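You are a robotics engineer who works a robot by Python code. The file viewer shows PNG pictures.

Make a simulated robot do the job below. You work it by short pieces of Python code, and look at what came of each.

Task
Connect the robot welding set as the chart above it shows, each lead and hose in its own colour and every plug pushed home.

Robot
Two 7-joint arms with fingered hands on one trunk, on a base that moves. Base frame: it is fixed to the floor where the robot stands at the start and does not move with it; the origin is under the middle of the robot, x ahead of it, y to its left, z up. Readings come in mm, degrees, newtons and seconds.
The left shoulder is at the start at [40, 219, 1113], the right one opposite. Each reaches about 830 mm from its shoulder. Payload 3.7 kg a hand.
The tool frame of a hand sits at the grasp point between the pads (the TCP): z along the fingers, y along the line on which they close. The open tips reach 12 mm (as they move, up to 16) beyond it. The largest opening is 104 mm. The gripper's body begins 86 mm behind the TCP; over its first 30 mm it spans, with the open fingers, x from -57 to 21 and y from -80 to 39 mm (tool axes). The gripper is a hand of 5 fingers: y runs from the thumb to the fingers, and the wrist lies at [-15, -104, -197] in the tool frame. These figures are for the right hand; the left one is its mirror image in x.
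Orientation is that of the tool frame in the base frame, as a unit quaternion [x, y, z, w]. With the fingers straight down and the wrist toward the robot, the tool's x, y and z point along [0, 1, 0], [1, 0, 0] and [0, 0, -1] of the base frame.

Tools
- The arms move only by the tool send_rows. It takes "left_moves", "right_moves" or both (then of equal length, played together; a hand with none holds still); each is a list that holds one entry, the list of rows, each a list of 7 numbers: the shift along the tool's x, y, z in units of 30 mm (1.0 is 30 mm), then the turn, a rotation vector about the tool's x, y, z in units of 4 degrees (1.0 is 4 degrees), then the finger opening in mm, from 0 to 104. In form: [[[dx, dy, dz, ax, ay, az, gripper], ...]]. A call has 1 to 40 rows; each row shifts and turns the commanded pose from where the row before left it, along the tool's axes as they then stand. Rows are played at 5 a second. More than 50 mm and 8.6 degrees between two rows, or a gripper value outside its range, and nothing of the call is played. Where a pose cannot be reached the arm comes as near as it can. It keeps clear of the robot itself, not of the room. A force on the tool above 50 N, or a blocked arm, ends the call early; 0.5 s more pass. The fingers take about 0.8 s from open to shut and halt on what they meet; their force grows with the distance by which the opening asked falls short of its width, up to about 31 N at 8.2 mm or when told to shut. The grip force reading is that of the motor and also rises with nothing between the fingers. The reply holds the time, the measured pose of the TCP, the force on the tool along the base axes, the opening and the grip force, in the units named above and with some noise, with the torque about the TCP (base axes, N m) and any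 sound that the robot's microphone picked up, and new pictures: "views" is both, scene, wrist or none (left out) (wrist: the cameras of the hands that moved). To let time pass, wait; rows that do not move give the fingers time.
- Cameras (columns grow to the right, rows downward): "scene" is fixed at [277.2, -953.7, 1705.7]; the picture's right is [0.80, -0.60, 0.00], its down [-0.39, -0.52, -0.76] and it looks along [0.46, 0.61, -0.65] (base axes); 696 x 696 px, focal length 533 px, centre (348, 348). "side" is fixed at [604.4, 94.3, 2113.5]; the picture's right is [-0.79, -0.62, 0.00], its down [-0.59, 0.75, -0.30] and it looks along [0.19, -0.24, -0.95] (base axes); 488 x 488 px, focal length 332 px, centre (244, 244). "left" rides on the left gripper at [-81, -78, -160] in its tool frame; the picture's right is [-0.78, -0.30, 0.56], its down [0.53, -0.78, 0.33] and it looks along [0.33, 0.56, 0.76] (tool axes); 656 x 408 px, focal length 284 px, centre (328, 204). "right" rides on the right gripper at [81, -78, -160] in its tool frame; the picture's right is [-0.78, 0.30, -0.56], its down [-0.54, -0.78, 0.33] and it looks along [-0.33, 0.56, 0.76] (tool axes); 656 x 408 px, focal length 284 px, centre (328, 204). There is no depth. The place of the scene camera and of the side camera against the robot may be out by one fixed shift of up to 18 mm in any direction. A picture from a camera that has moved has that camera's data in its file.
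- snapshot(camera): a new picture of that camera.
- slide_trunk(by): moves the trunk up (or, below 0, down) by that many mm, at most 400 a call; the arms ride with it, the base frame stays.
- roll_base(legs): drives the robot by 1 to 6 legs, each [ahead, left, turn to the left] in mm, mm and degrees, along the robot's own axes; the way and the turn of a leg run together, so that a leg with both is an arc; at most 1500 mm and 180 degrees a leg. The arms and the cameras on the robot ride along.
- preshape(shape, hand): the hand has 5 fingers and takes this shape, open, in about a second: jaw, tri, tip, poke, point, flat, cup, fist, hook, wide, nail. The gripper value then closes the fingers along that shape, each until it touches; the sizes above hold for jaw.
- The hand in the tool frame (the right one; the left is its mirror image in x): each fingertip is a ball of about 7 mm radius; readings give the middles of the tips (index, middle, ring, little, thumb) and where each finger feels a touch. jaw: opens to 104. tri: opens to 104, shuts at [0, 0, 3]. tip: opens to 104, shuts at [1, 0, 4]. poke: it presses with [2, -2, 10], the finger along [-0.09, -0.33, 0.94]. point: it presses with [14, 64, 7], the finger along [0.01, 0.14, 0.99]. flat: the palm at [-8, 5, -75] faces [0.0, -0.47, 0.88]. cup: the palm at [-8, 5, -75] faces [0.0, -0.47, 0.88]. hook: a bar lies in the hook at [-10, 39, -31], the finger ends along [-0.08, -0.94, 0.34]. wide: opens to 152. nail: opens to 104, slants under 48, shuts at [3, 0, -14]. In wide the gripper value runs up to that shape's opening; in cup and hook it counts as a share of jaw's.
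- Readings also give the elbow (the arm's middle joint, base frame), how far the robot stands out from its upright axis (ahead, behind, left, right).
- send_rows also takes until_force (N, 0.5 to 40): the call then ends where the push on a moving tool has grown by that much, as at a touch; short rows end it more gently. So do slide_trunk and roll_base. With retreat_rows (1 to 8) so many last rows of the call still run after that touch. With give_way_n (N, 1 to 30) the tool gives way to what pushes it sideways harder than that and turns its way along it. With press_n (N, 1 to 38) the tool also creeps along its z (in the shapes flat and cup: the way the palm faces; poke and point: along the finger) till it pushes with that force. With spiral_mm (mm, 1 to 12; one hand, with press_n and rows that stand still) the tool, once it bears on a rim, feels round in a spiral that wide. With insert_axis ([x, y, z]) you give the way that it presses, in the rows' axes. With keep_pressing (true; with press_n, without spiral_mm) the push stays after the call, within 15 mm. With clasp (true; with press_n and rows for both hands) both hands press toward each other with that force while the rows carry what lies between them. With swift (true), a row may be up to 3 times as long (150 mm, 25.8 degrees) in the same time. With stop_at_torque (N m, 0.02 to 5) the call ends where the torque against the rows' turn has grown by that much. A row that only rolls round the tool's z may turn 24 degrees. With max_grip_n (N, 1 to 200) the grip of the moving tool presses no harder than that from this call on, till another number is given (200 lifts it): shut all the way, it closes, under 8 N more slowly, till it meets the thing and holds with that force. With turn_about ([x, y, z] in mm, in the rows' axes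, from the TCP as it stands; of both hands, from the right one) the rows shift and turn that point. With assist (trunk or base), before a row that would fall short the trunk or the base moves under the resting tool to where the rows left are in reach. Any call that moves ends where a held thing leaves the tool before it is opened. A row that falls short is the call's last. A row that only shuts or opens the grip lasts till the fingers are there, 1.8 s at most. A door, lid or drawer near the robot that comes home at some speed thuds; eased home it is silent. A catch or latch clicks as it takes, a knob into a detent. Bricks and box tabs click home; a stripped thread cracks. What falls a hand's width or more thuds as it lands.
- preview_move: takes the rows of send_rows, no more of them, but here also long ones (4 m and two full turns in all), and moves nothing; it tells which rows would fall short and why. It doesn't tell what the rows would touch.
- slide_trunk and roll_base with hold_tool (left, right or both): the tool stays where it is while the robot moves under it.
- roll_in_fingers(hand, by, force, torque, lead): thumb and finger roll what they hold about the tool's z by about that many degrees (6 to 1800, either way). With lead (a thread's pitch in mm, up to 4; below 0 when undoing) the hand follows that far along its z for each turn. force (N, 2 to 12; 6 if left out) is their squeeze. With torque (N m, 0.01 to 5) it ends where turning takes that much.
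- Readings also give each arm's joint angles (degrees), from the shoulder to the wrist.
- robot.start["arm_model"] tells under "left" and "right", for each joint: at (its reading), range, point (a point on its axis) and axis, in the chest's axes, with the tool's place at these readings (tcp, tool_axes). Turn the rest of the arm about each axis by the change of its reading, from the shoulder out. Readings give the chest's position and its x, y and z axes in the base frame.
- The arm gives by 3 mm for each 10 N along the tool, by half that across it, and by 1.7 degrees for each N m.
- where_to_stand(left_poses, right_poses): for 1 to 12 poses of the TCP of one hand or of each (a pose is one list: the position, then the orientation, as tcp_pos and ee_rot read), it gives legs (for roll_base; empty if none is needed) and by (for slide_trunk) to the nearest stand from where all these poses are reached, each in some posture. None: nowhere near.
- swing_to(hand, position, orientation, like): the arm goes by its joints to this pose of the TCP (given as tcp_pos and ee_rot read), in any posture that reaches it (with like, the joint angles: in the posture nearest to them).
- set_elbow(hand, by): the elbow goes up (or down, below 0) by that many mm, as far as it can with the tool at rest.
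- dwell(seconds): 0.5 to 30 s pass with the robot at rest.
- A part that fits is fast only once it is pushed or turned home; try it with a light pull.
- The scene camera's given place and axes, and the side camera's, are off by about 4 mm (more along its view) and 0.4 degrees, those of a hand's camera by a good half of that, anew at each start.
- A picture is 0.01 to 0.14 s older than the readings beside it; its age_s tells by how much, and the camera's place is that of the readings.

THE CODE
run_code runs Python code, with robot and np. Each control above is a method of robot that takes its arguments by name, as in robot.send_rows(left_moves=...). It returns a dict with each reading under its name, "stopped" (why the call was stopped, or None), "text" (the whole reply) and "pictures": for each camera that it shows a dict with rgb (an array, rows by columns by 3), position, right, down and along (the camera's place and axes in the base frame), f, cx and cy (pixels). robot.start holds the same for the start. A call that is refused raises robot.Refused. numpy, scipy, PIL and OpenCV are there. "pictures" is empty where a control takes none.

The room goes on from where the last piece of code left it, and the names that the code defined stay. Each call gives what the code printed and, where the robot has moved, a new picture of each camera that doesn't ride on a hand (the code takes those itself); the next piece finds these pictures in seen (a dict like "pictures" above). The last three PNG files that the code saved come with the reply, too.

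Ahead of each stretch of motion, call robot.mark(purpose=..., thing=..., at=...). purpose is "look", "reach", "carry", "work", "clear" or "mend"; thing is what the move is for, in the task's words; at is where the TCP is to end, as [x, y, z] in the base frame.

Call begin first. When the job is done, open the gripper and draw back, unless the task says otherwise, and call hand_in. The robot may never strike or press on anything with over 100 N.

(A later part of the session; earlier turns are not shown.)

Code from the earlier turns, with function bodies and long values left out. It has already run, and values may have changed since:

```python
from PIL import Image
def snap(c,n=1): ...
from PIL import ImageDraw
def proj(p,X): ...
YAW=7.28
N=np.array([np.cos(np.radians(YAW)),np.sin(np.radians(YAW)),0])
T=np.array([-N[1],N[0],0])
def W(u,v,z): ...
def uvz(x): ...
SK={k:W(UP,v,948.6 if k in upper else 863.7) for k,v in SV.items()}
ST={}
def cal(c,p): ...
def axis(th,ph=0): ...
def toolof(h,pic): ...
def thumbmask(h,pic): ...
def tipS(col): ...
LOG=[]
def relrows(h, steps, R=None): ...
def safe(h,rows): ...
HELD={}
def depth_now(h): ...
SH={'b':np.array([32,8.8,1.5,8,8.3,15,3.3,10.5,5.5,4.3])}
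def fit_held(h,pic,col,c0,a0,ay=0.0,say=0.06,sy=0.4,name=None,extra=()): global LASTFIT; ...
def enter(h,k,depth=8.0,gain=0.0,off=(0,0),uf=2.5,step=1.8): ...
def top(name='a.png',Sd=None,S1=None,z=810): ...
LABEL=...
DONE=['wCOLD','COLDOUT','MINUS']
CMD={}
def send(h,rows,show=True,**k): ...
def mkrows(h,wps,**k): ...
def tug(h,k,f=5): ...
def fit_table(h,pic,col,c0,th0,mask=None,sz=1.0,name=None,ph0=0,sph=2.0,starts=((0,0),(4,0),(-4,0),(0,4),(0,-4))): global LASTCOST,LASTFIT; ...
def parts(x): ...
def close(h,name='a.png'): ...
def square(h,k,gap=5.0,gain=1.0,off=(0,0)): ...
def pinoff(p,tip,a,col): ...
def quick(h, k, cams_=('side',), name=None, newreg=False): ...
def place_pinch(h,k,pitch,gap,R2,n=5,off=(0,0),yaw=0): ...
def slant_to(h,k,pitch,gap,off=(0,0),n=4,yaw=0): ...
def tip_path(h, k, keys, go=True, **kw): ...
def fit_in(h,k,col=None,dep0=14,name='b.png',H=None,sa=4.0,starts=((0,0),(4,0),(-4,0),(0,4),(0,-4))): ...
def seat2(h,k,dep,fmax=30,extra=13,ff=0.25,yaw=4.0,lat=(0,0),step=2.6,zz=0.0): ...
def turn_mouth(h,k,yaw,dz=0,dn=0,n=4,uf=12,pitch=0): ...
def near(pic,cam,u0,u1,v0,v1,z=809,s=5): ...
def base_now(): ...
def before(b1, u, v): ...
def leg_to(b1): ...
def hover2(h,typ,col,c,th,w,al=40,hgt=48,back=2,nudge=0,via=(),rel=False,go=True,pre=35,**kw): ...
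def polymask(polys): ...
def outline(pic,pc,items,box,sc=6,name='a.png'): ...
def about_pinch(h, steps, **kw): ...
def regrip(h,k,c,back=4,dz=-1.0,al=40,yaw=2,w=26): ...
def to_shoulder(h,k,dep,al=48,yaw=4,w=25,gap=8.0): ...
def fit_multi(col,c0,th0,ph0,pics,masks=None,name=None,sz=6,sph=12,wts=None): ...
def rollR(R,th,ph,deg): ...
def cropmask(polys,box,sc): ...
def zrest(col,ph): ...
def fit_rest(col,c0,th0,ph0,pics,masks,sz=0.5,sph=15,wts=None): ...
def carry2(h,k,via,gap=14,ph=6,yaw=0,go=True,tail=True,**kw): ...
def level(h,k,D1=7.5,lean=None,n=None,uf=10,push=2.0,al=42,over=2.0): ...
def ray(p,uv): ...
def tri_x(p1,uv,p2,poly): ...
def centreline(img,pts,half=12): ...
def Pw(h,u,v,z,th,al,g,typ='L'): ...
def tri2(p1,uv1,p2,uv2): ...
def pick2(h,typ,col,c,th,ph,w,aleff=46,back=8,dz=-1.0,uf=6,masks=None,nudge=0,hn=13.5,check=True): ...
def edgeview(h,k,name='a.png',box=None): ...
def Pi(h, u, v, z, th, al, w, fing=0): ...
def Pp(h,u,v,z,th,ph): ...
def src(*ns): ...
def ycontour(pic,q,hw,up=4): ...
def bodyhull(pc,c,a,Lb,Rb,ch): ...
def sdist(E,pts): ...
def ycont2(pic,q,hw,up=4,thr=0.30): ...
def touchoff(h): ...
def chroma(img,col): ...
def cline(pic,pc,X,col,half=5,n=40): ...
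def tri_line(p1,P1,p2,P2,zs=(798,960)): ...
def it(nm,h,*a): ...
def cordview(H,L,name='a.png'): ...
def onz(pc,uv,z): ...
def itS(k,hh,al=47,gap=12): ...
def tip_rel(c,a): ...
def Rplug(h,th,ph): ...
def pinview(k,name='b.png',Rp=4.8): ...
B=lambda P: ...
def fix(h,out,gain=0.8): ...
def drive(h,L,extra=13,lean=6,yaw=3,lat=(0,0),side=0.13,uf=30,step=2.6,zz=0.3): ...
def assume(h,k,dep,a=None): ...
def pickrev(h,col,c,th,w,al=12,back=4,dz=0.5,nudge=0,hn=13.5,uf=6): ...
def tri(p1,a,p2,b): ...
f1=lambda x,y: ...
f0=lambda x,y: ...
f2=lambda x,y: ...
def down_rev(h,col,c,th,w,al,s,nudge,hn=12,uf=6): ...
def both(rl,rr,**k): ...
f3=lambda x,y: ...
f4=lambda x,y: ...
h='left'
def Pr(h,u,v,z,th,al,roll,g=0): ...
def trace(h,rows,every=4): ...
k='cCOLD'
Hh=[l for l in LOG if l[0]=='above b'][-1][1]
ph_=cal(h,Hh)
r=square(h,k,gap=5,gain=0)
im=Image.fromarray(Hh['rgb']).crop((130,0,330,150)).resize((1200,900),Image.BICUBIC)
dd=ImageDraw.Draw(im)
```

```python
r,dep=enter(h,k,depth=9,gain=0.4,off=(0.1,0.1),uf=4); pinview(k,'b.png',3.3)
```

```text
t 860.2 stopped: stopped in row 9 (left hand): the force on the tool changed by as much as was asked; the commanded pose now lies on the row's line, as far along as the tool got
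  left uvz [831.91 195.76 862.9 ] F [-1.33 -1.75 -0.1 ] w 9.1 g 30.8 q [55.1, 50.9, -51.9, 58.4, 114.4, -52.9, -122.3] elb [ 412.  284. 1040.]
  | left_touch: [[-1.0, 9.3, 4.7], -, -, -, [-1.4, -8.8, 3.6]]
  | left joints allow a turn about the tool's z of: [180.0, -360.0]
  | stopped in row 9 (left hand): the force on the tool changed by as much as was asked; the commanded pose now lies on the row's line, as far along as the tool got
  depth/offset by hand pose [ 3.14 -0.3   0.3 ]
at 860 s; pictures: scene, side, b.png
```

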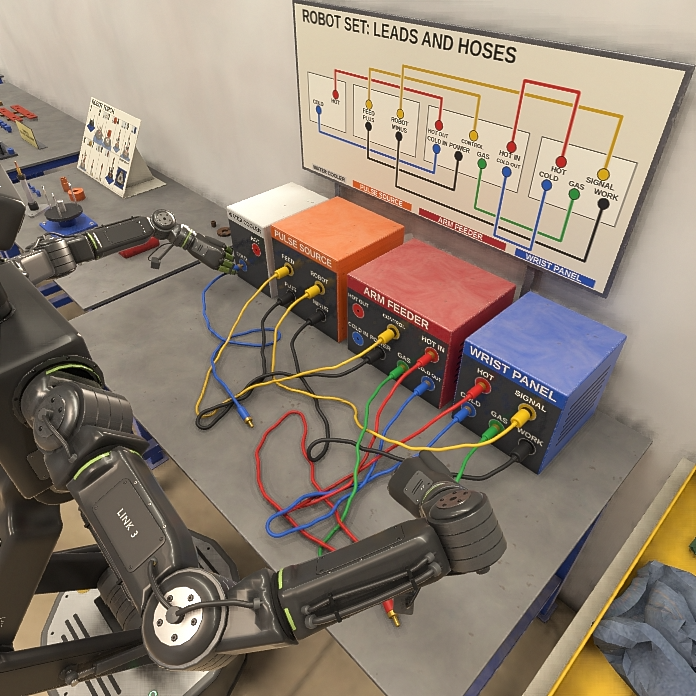

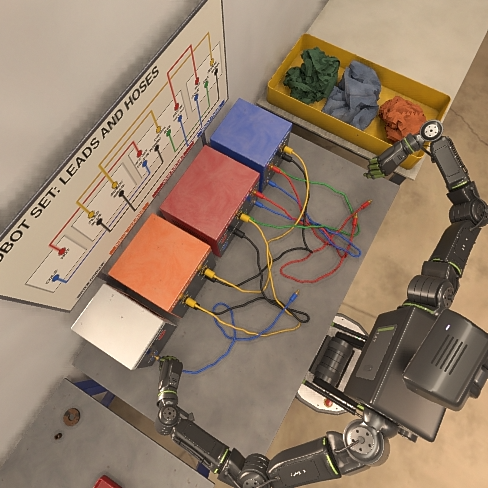

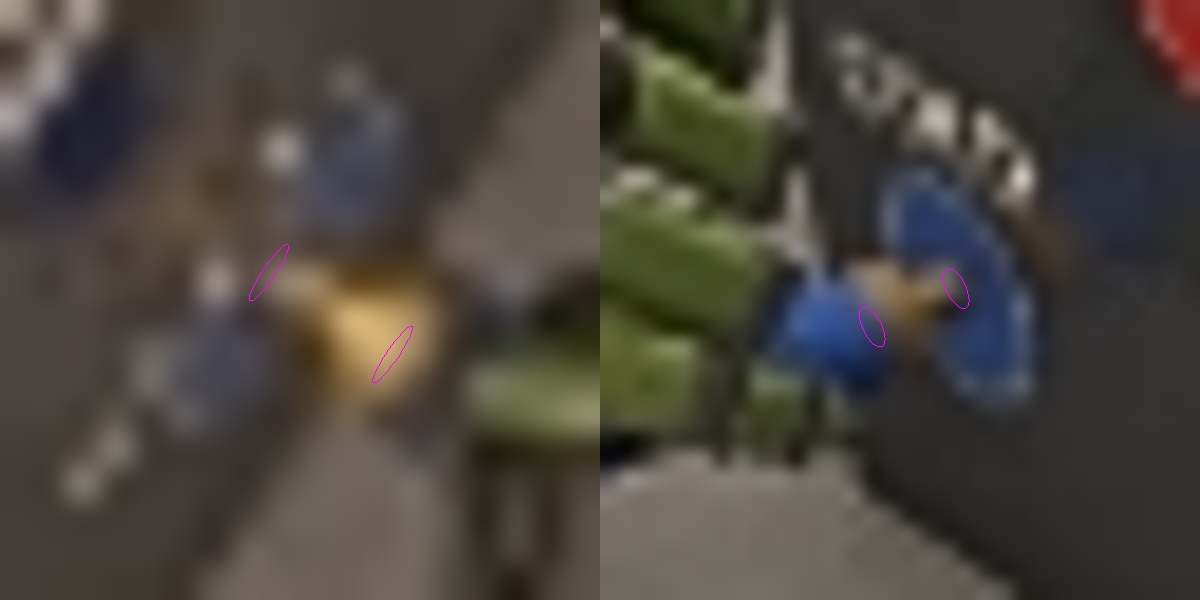

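```python
r=send(h,relrows(h,[1.8*N-0.25*T]*2+[1.8*N]*2),until_force=9); print(depth_now(h))
x,c_,a_=fit_in(h,k,dep0=8)
```

```text
t 861.5 stopped: None
  left uvz [836.58 195.97 861.6 ] F [-5.41 -0.52  0.  ] w 9.1 g 31.2 q [56.0, 49.5, -51.9, 56.1, 114.1, -53.8, -123.0] elb [ 416.  281. 1040.]
  | left_touch: [[-1.2, 9.8, 4.1], -, -, -, [-1.0, -8.4, 3.4]]
  | left joints allow a turn about the tool's z of: [170.0, -360.0]
  depth/offset by hand pose [ 9.07 -0.38  1.11]
9.071707187792462
  in socket: depth 7.1 yaw 0.2 pitch 0.7 dv 0.3 dz 0.4 cost 0.65 pinch-centre [-1.25 -1.29 -1.34]
at 861 s; pictures: scene, side, b.png
```

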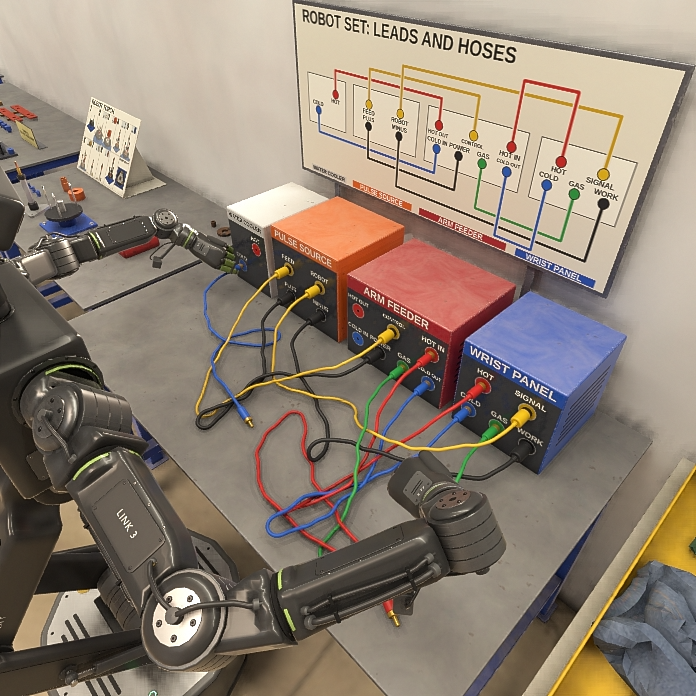

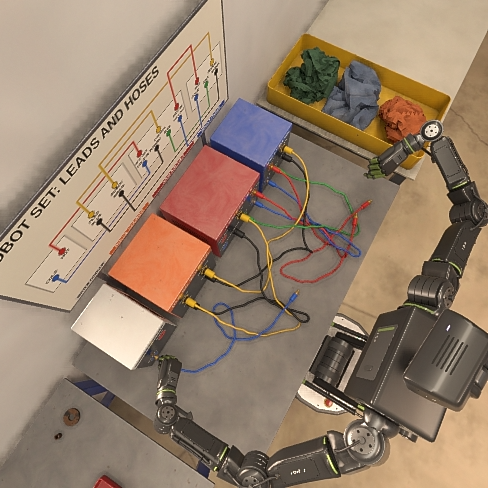

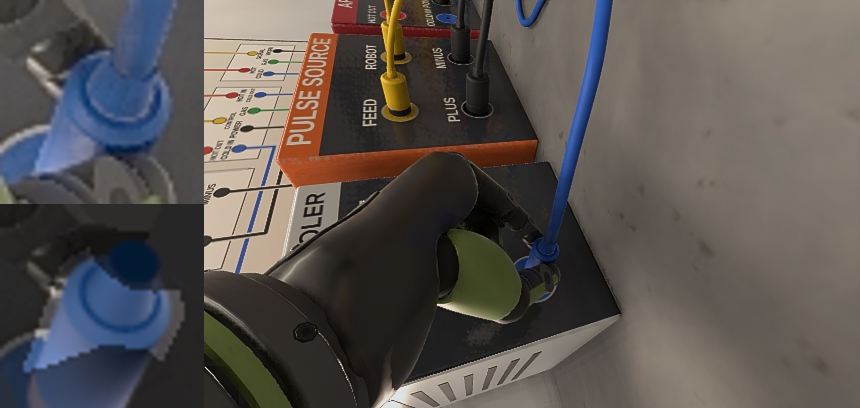

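```python
r,sn=drive(h,6.0,extra=11,lean=4,yaw=3,step=2.3); print(sn)
x,c_,a_=fit_in(h,k,dep0=14)
```

```text
t 863.5 stopped: None
  left uvz [845.46 195.24 864.5 ] F [-23.22  -1.87   1.9 ] w 10.2 g 30.9 q [56.4, 46.3, -49.0, 49.5, 116.2, -57.2, -132.6] elb [ 429.  268. 1033.]
  | left_touch: [[-1.6, 9.4, 4.3], -, -, -, [-3.7, -7.7, 2.1]]
  | left joints allow a turn about the tool's z of: [100.0, -360.0]
  | heard: snap
  depth/offset by hand pose [17.2  -2.37  4.99]
  F [-23.22  -1.87   1.9 ] moment about mouth [0.038, 0.054, 0.007] tips [[-2.0, 11.9, 4.6], [-3.8, -12.9, 2.2]]
True
  in socket: depth 16.0 yaw -0.1 pitch 0.9 dv 0.0 dz 0.2 cost 0.72 pinch-centre [-1.64  0.21 -1.58]
at 864 s; pictures: scene, side, b.png
```

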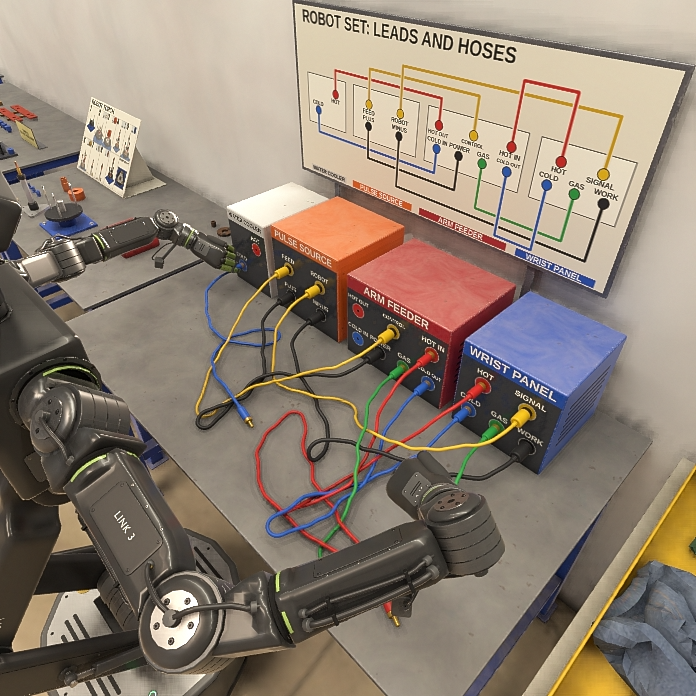

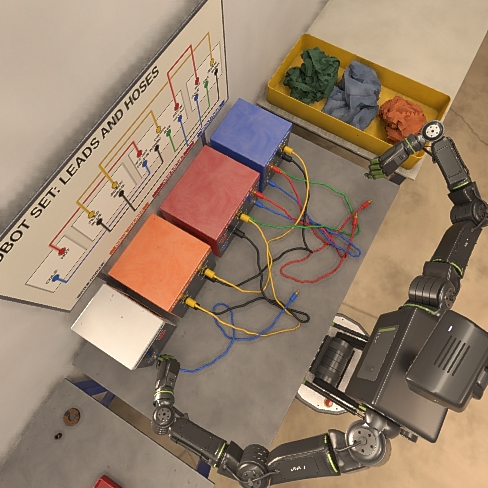

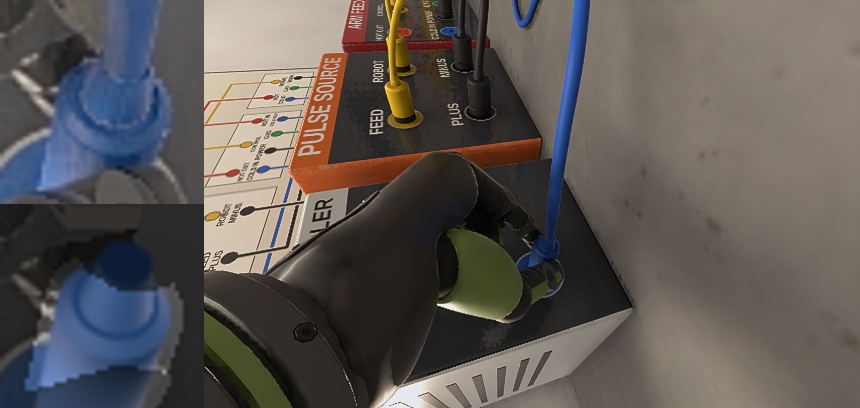

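```python
r,dep=tug(h,k); x,c_,a_=fit_in(h,k,dep0=14,name=None)
Sd=snap('side',10); S1=snap('scene',10); pS=cal('side',Sd); pS1=cal('scene',S1)
Ft=fit_multi('b',W(546,-247,814),YAW-98,-6,[pS1,pS],name='a.png')
Image.fromarray(np.hstack([near(Sd,'side',440,880,-460,-20,809,1.8),near(S1,'scene',440,880,-460,-20,809,1.8)])).save('b.png')
```

```text
pull L 13.8 F [ 7.89  0.2  -0.3 ] None []
  depth/offset by hand pose [14.1  -2.84  5.86]
  in socket: depth 14.2 yaw -0.2 pitch 0.7 dv 0.3 dz 0.2 cost 0.71 pinch-centre [-2.1  -1.41 -1.71]
  multi: uvz [ 545.25 -249.33  815.19] th rel -98.2 pitch -14.7 cost 1.16
at 865 s; pictures: scene, side, a.png, b.png
```

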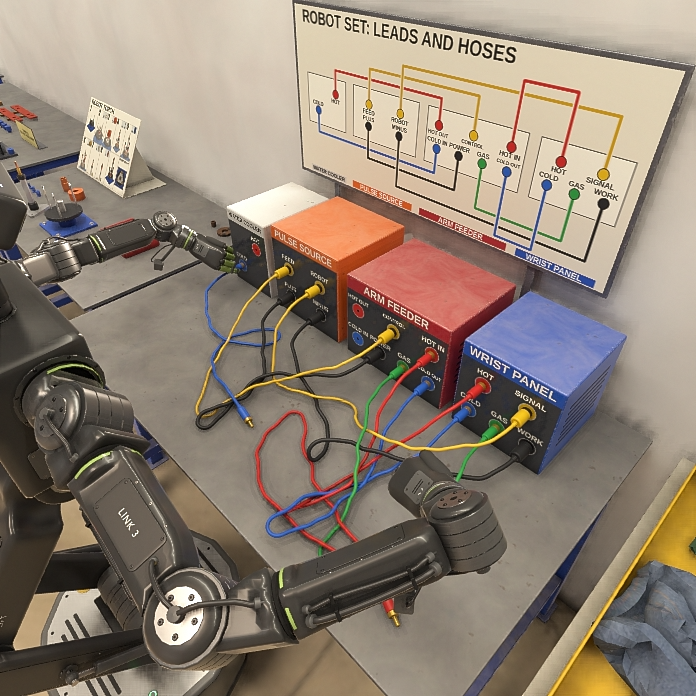

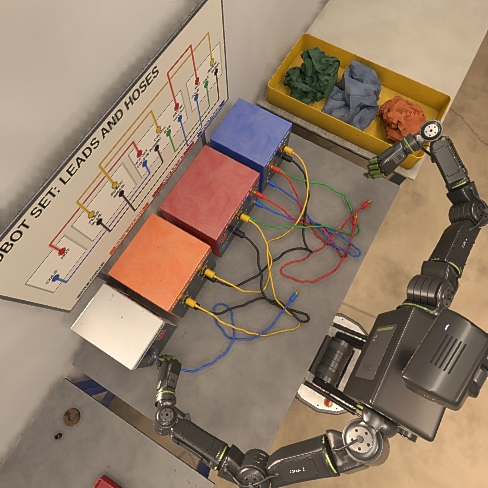

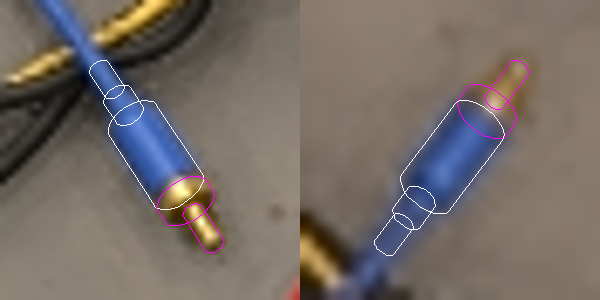

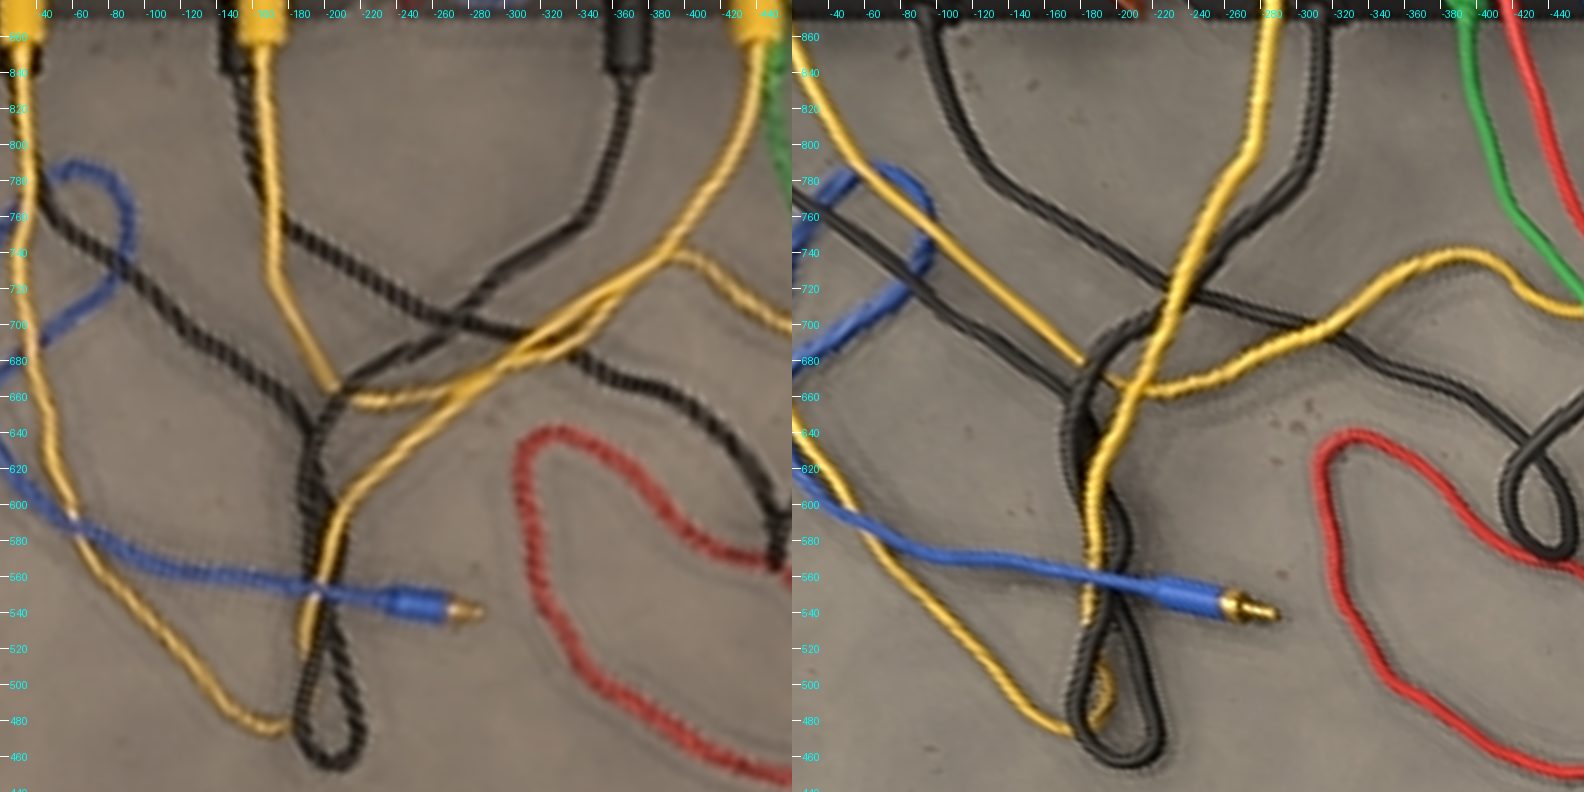

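```python
DONE.append('cCOLD'); CMD[h]=None
cb,thb,phb=Ft[0],Ft[1],Ft[2]
H=hover2(h,'L','b',cb,thb,32,al=32,hgt=48,back=7,via=[(745,150,965,-8),(620,-110,965,-62)],pre=35,rel=True)
if H is not None:
    pc=cal(h,H); S1=snap('scene',8); pS1=cal('scene',S1)
    F=fit_multi('b',cb,thb,phb,[pc],masks=[thumbmask(h,H)],sz=1.2,sph=6)
    q=proj(pc,F[0]).astype(int); im=outline(H,pc,[(F[0],axis(F[1],F[2]),SH['b'])],np.array((q[0]-40,q[1]-41,q[0]+40,q[1]+41)),5,None)
    Image.fromarray(np.hstack([np.array(im)[:408],H['rgb']])).save('a.png')
```

```text
predicted q [  65.   10.  -73.   80.  111.  -93. -131.] e 0.0 elbow [ 519.   90. 1019.] lowest 1019
t 871.7 stopped: None
  left uvz [ 543.69 -242.25  867.7 ] F [ 1.04  0.27 -0.1 ] w 32.6 g 0.0 q [63.8, 10.9, -72.2, 80.4, 110.6, -94.1, -130.6] elb [ 516.   90. 1016.]
  | left joints allow a turn about the tool's z of: [70.0, -110.0]
  multi: uvz [ 545.56 -248.86  813.33] th rel -98.8 pitch -11.4 cost 0.57
at 872 s; pictures: scene, side, a.png
```

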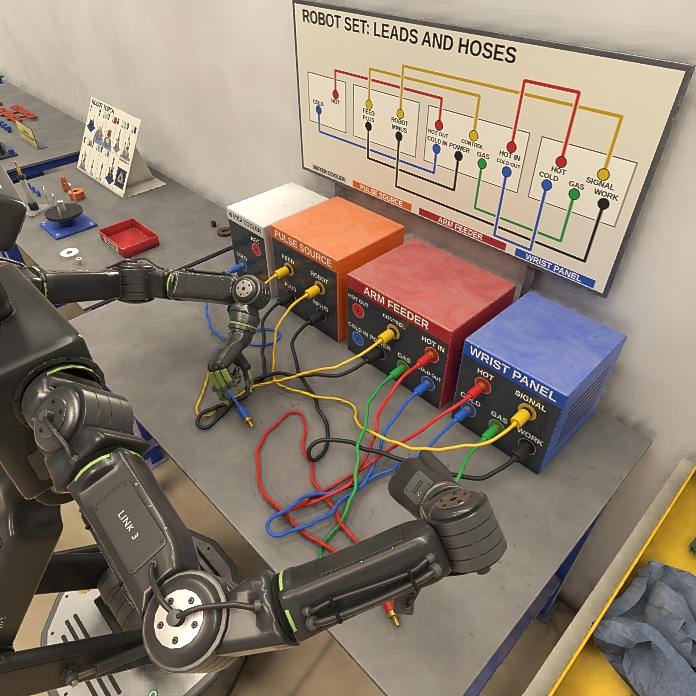

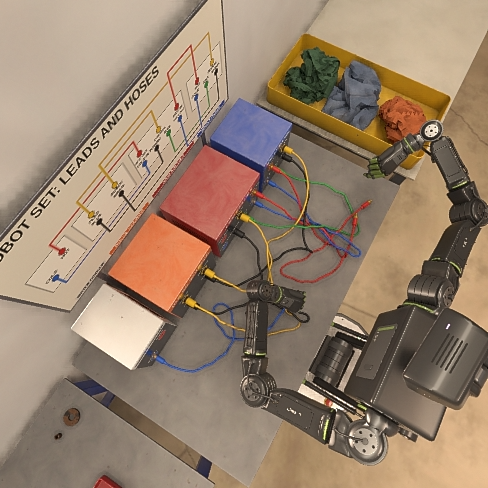

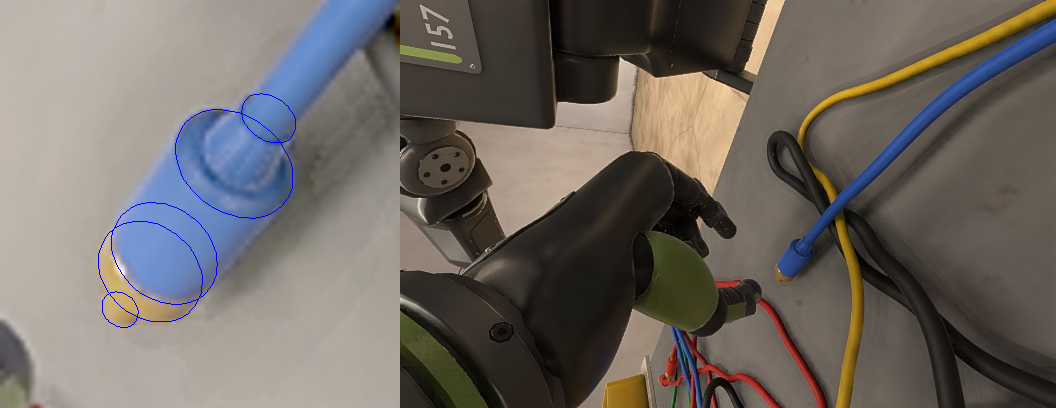

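```python
cb,thb,phb=F[0],F[1],F[2]
out=pick2(h,'L','b',cb,thb,phb,32,aleff=48,back=8,dz=0)
```

```text
t 874.5 stopped: None
  left uvz [ 546.5  -238.37  818.1 ] F [0.22 0.17 0.6 ] w 32.6 g 0.0 q [58.3, 11.5, -72.6, 76.3, 107.3, -91.8, -140.4] elb [500.  94. 988.]
  | left joints allow a turn about the tool's z of: [50.0, -110.0]
  err uvz [-0.96  1.03 -0.17] rot [ 0.32 -0.24 -0.09]
  rest: uvz [ 544.7  -246.94  813.68] th rel -100.1 pitch -12.3 cost 0.60
  off: along -1.0 side -0.1 up 0.4
at 874 s; pictures: scene, side, a.png
```

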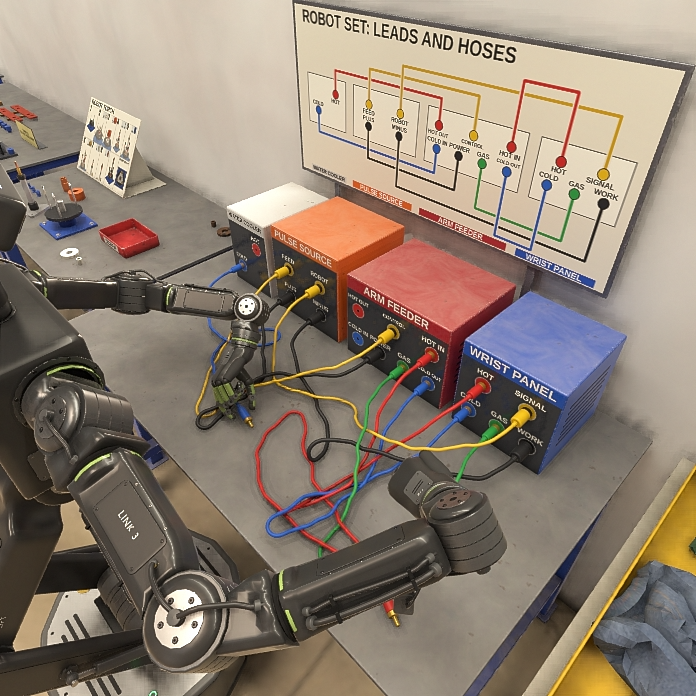

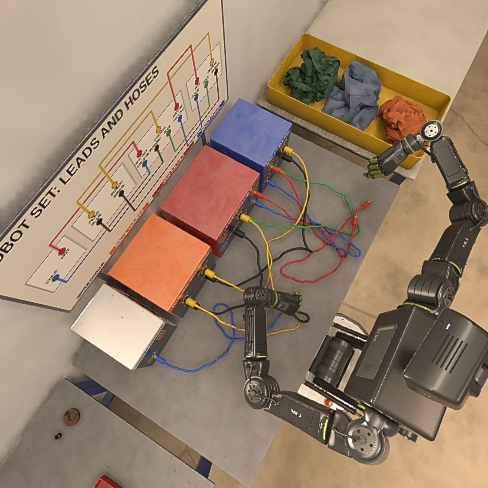

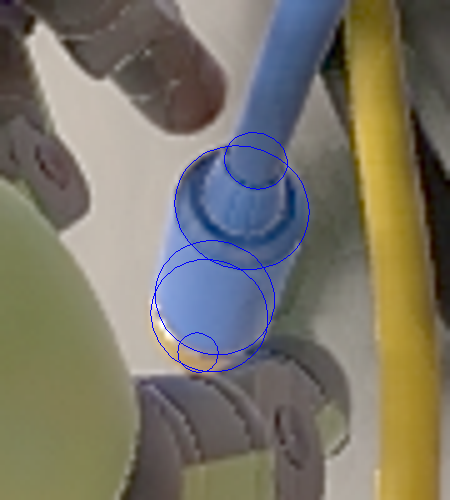

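```python
ok=close(h,'a.png'); k='COLDIN'; HELD[h]['roll']=6
if ok:
    via=[(548,-255,870,-95,0),(610,-330,945,-65,6),(735,-320,965,-22,3),(795,-284,935,-2,0),(800,-281,880,0,0)]
    carry2(h,k,via=via,ph=0,gap=14,vmax=28,go=False)
    d=HELD[h]; Ri=Rplug(h,0,0); pi_=SK[k]-14*N-Ri@(d['cT']+tipS('b')*d['aT'])
    print('cam',uvz(pi_+Ri@np.array([-81,-78,-160])).round(),'wrist',uvz(pi_+Ri@np.array([15,-104,-197])).round())
```

```text
closed w 11.6 g 30.9 F [-1.3, 0.3, 0.2] touch [[-1.5, 5.9, 4.0], None, None, None, [-0.1, -11.0, 2.9]] tips [[-1.2, 10.0, 3.8], [0.7, -15.8, 2.8]]
  held: yaw -99.9 pitch -9.8 cost 0.68 | tool c [ 4.34 -2.74  7.35] a [0.694, 0.018, 0.719] pinch s=-6.1 off [-0.35 -0.05  0.34]
  hold ok: True
  predicted q [ 63.   3. -72.  69.  39. -45. -40.] e 0.0 elbow [ 515.   47. 1011.] lowest 988
  rows 23
cam [ 637. -215.  923.] wrist [ 676. -199. 1020.]
at 876 s; pictures: scene, side, a.png
```

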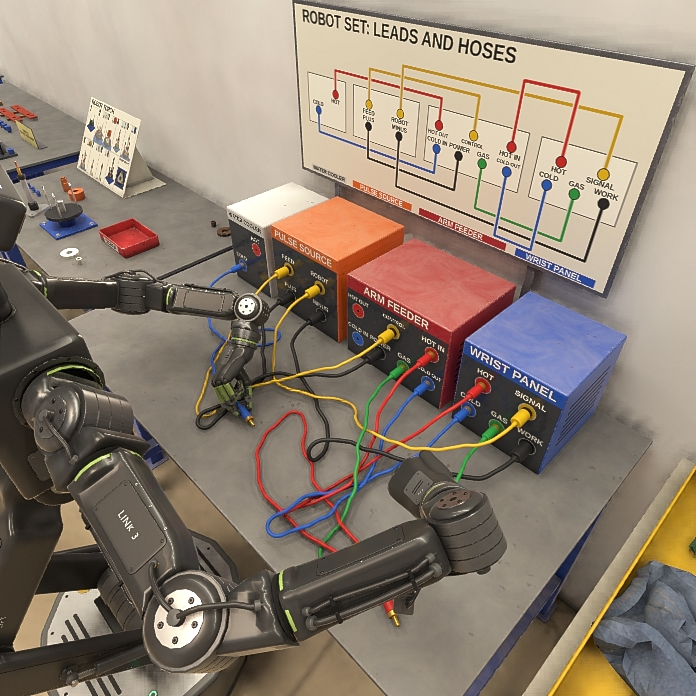

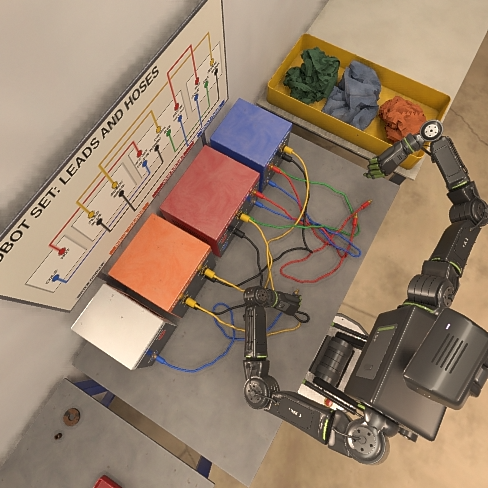

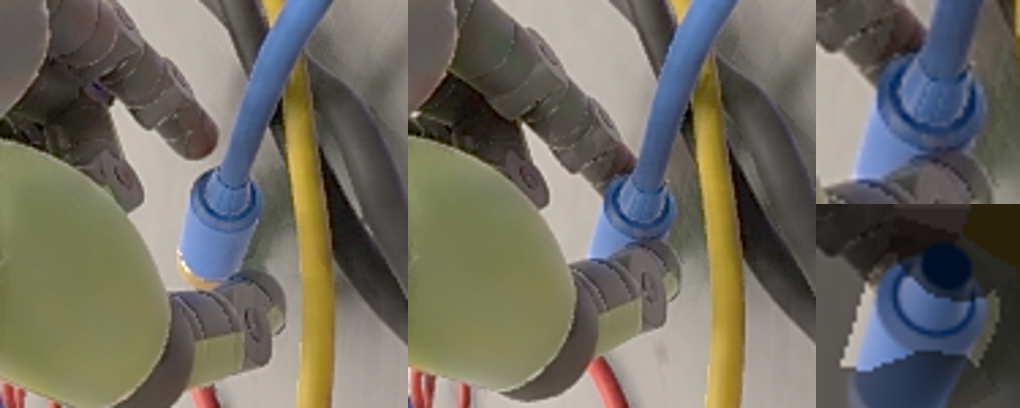

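```python
CMD[h]=None
wps=[Pp(h,*w) for w in [(548,-257,865,-95,0),(605,-345,940,-70,10),(735,-325,965,-28,6)]]
rows=mkrows(h,wps,vmax=28,wmax=7.2)
if safe(h,rows):
    robot.mark(purpose="carry",thing="blue plug to "+LABEL[k],at=list(SK[k]-28*N))
    r=send(h,rows); Sd,S1=top('b.png'); H=snap(h,4); d=HELD[h]; p,R=toolof(h,H); o_=fit_held(h,H,'b',p+R@d['cT'],R@d['aT']); Image.fromarray(np.hstack([LASTFIT,H['rgb']])).save('a.png')
```

```text
t 879.2 stopped: None
  left uvz [ 732.14 -325.6   969.9 ] F [-1.02 -0.07  0.  ] w 8.2 g 30.5 q [67.5, 10.3, -67.2, 86.8, 66.5, -46.6, -67.6] elb [ 524.   87. 1035.]
  | left_touch: [[-1.2, 5.8, 3.7], -, -, -, [0.2, -9.3, 2.2]]
  | left joints allow a turn about the tool's z of: [170.0, -70.0]
  held: yaw -29.7 pitch 17.1 cost 0.95 | tool c [ 5.38 -2.4   6.27] a [0.818, 0.041, 0.574] pinch s=-6.9 off [-0.31  0.13  0.43]
at 881 s; pictures: scene, side, b.png, a.png
```

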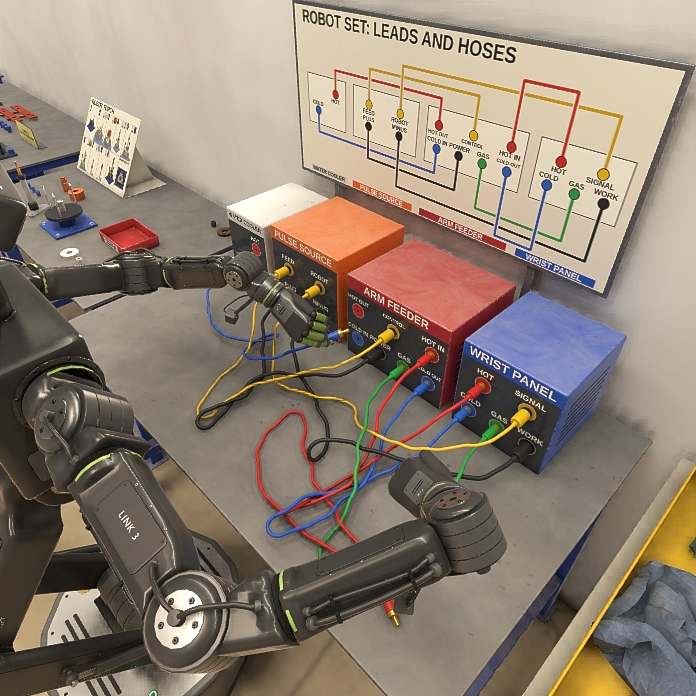

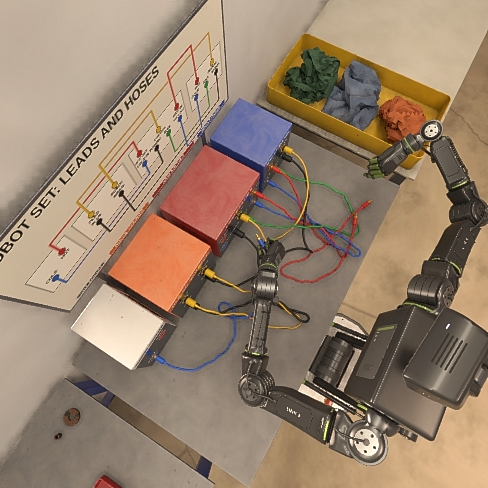

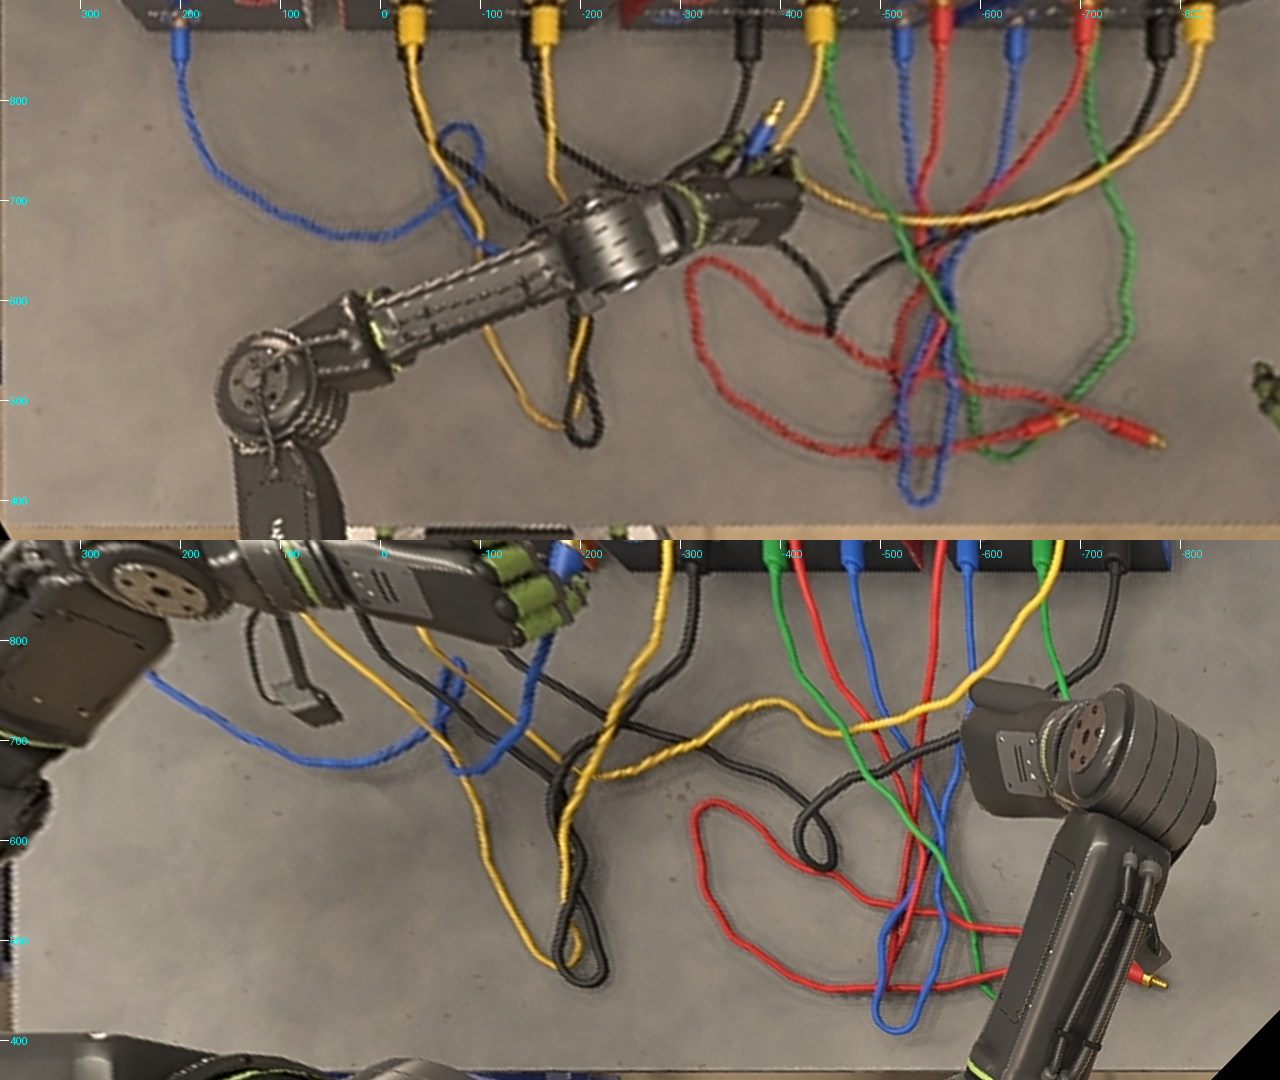

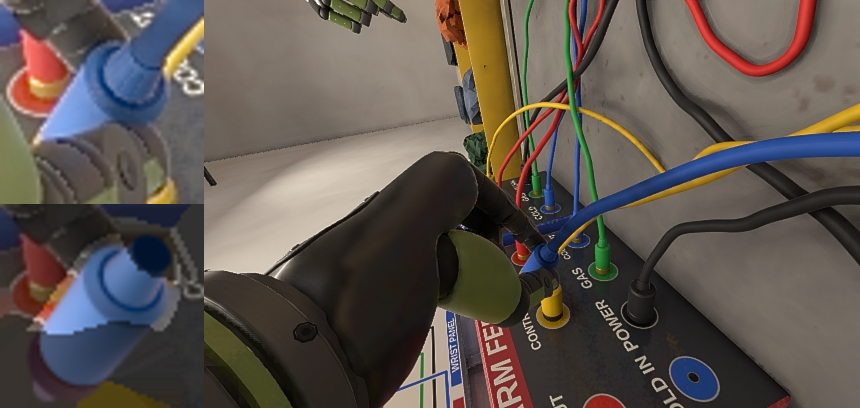

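```python
d.update(cT=o_[2],aT=o_[3],cT0=o_[2]); d['roll']=4
r=carry2(h,k,via=[(788,-290,945,-6,6),(798,-281,885,0,2)],ph=1,gap=14,vmax=22)
if r: e=quick(h,k,cams_=('side','scene'),name='a.png',newreg=True)
```

```text
predicted q [ 65.   1. -69.  62.  50. -49. -43.] e 0.0 elbow [ 521.   35. 1022.] lowest 1018
  rows 13
t 883.6 stopped: None
  left uvz [ 808.65 -284.67  859.2 ] F [1.44 0.22 0.  ] w 8.2 g 31.3 q [64.8, 1.3, -69.3, 62.9, 50.5, -48.5, -42.6] elb [ 518.   37. 1023.]
  | left_touch: [[-0.5, 7.4, 4.1], -, -, -, [-1.3, -10.5, 2.1]]
  | left joints allow a turn about the tool's z of: [40.0, -80.0]
  err uvz [-0.56 -0.76 -2.77] rot [0.06 0.15 0.1 ]
  scores {'HOTOUT': 0.29, 'COLDIN': 0.21, 'POWER': 0.27, 'fGAS': 0.28, 'HOTIN': 0.66, 'COLDOUT': 0.68, 'wHOT': 0.58, 'wCOLD': 0.58, 'wGAS': 0.34, 'SIGNAL': 0.18, 'WORK': 0.3}
  reg ['HOTIN', 'COLDOUT', 'wHOT', 'wCOLD'] [0.1  2.11 0.13] [-0.05 -0.09 -0.1 ] sd [1.2 0.8 0.7] rms 0.04
  tip-socket [-15.72  -0.68  -0.42] yaw 1.7 pitch 3.1 cost 0.62 alpha 33 aT [0.84 0.01 0.54] pin res [(0.0, 35), (0.1, 40)]
at 884 s; pictures: scene, side, a.png
```

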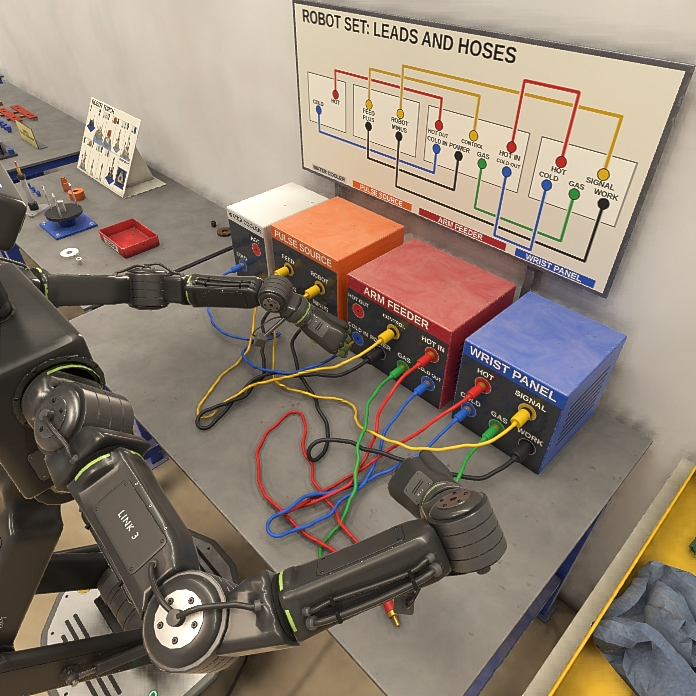

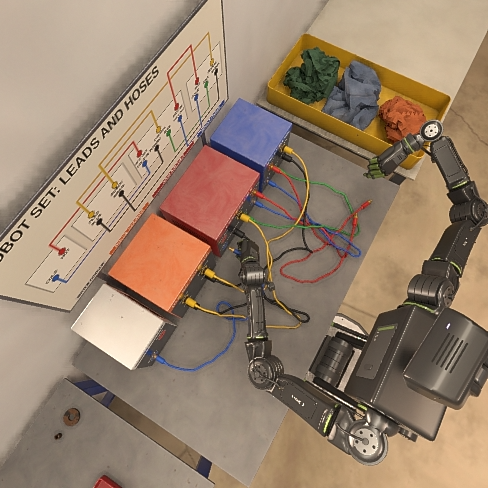

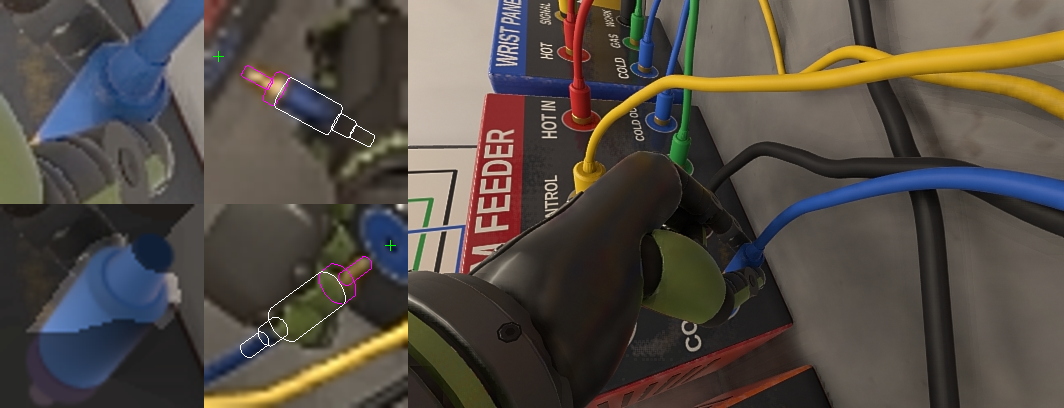

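```python
r=square(h,k,gap=5,gain=0.6); pinview(k,'b.png',3.3); print(uvz(np.array(ST[h+'_contact_force'])),ST.get('left_touch'))
e=quick(h,k,cams_=('side','scene'),name='a.png',newreg=False)
```

```text
[ 0.04  0.3  -0.2 ] [[-0.7, 6.1, 4.1], None, None, None, [-0.7, -10.2, 2.7]]
  tip-socket [-5.32  0.21  0.96] yaw 0.2 pitch 1.3 cost 0.55 alpha 33 aT [0.84 0.02 0.54] pin res [(0.4, 31), (-0.1, 44)]
at 885 s; pictures: scene, side, b.png, a.png
```

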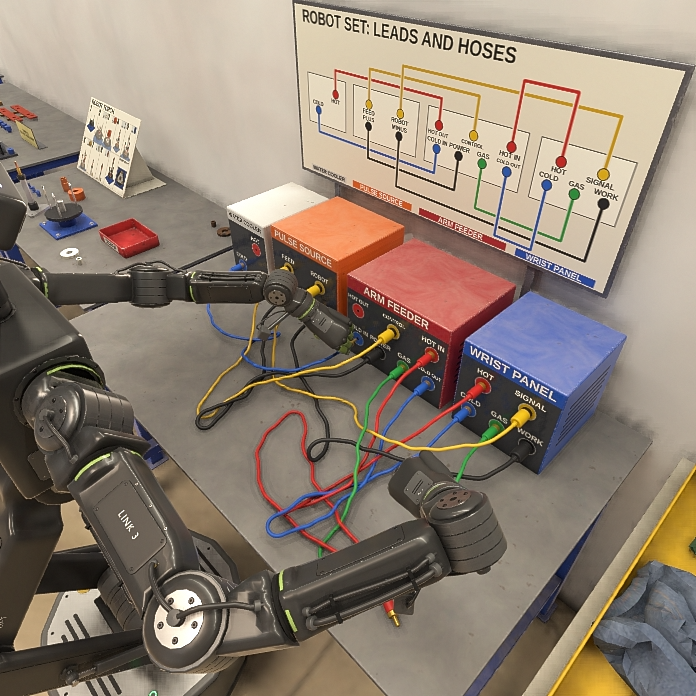

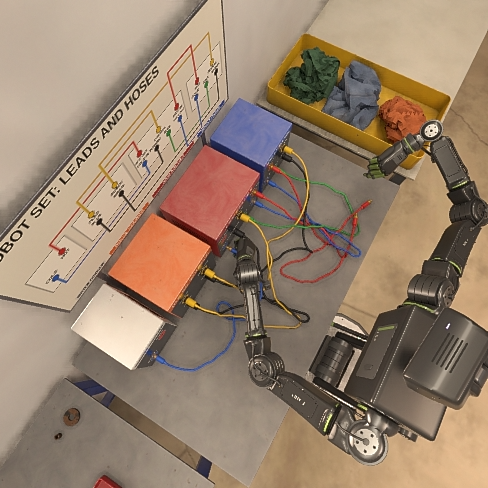

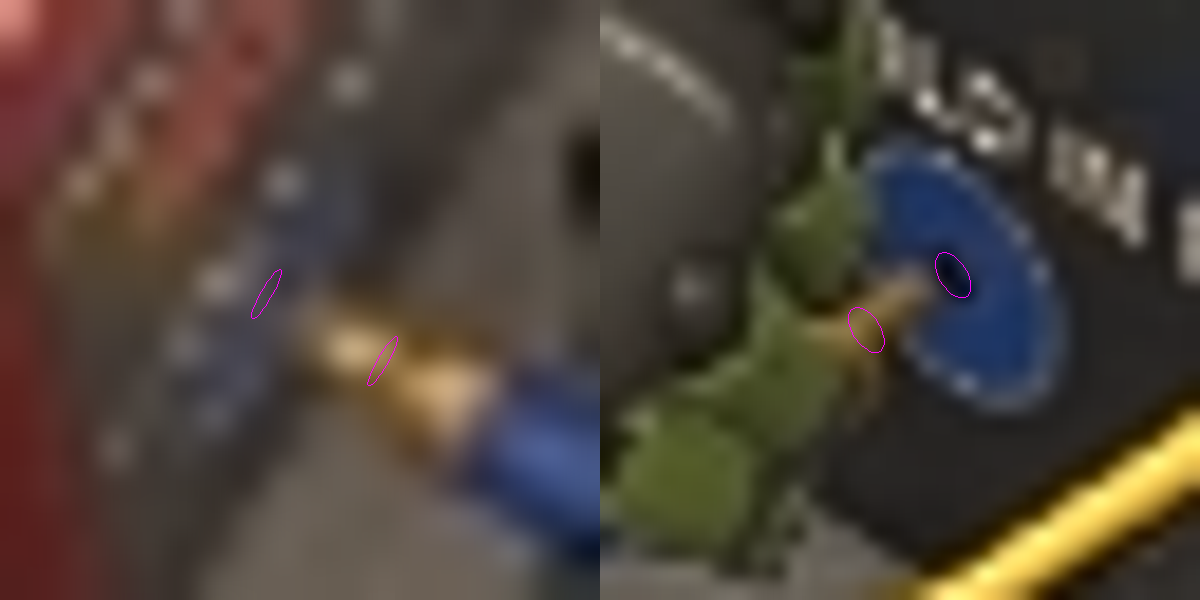

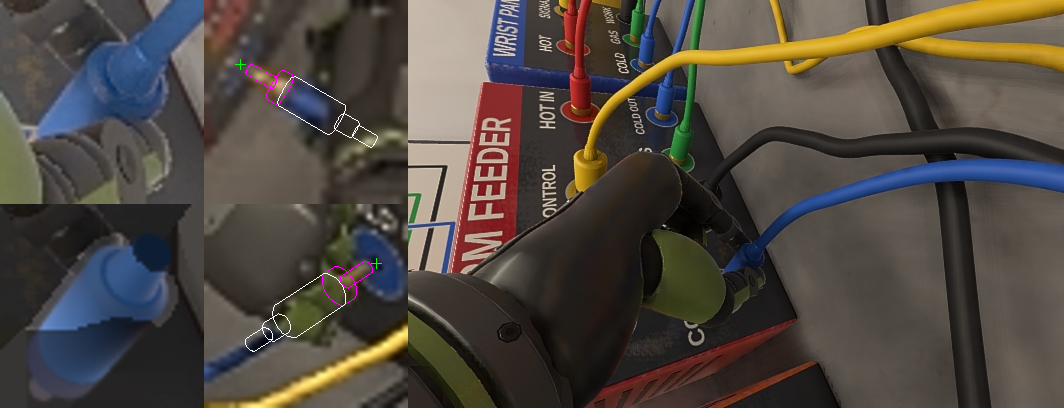

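```python
r,dep=enter(h,k,depth=9,gain=0.5,off=(0,0.1),uf=5); pinview(k,'b.png',3.3); x,c_,a_=fit_in(h,k,dep0=max(dep,2),name='a.png')
```

```text
t 887.2 stopped: stopped in row 8 (left hand): the force on the tool changed by as much as was asked; the commanded pose now lies on the row's line, as far along as the tool got
  left uvz [ 827.87 -282.58  859.6 ] F [-0.41 -0.05 -0.4 ] w 8.1 g 30.7 q [71.1, -1.0, -75.4, 52.2, 65.3, -44.6, -50.0] elb [ 531.   22. 1054.]
  | left_touch: [[-1.3, 5.6, 3.7], -, -, -, [-1.0, -9.9, 3.3]]
  | left joints allow a turn about the tool's z of: [30.0, -90.0]
  | stopped in row 8 (left hand): the force on the tool changed by as much as was asked; the commanded pose now lies on the row's line, as far along as the tool got
  depth/offset by hand pose [ 4.83  0.08 -1.83]
  in socket: depth 4.2 yaw 0.6 pitch 3.8 dv -0.2 dz 0.2 cost 0.59 pinch-centre [-5.34 -0.66 -1.92]
at 887 s; pictures: scene, side, b.png, a.png
```

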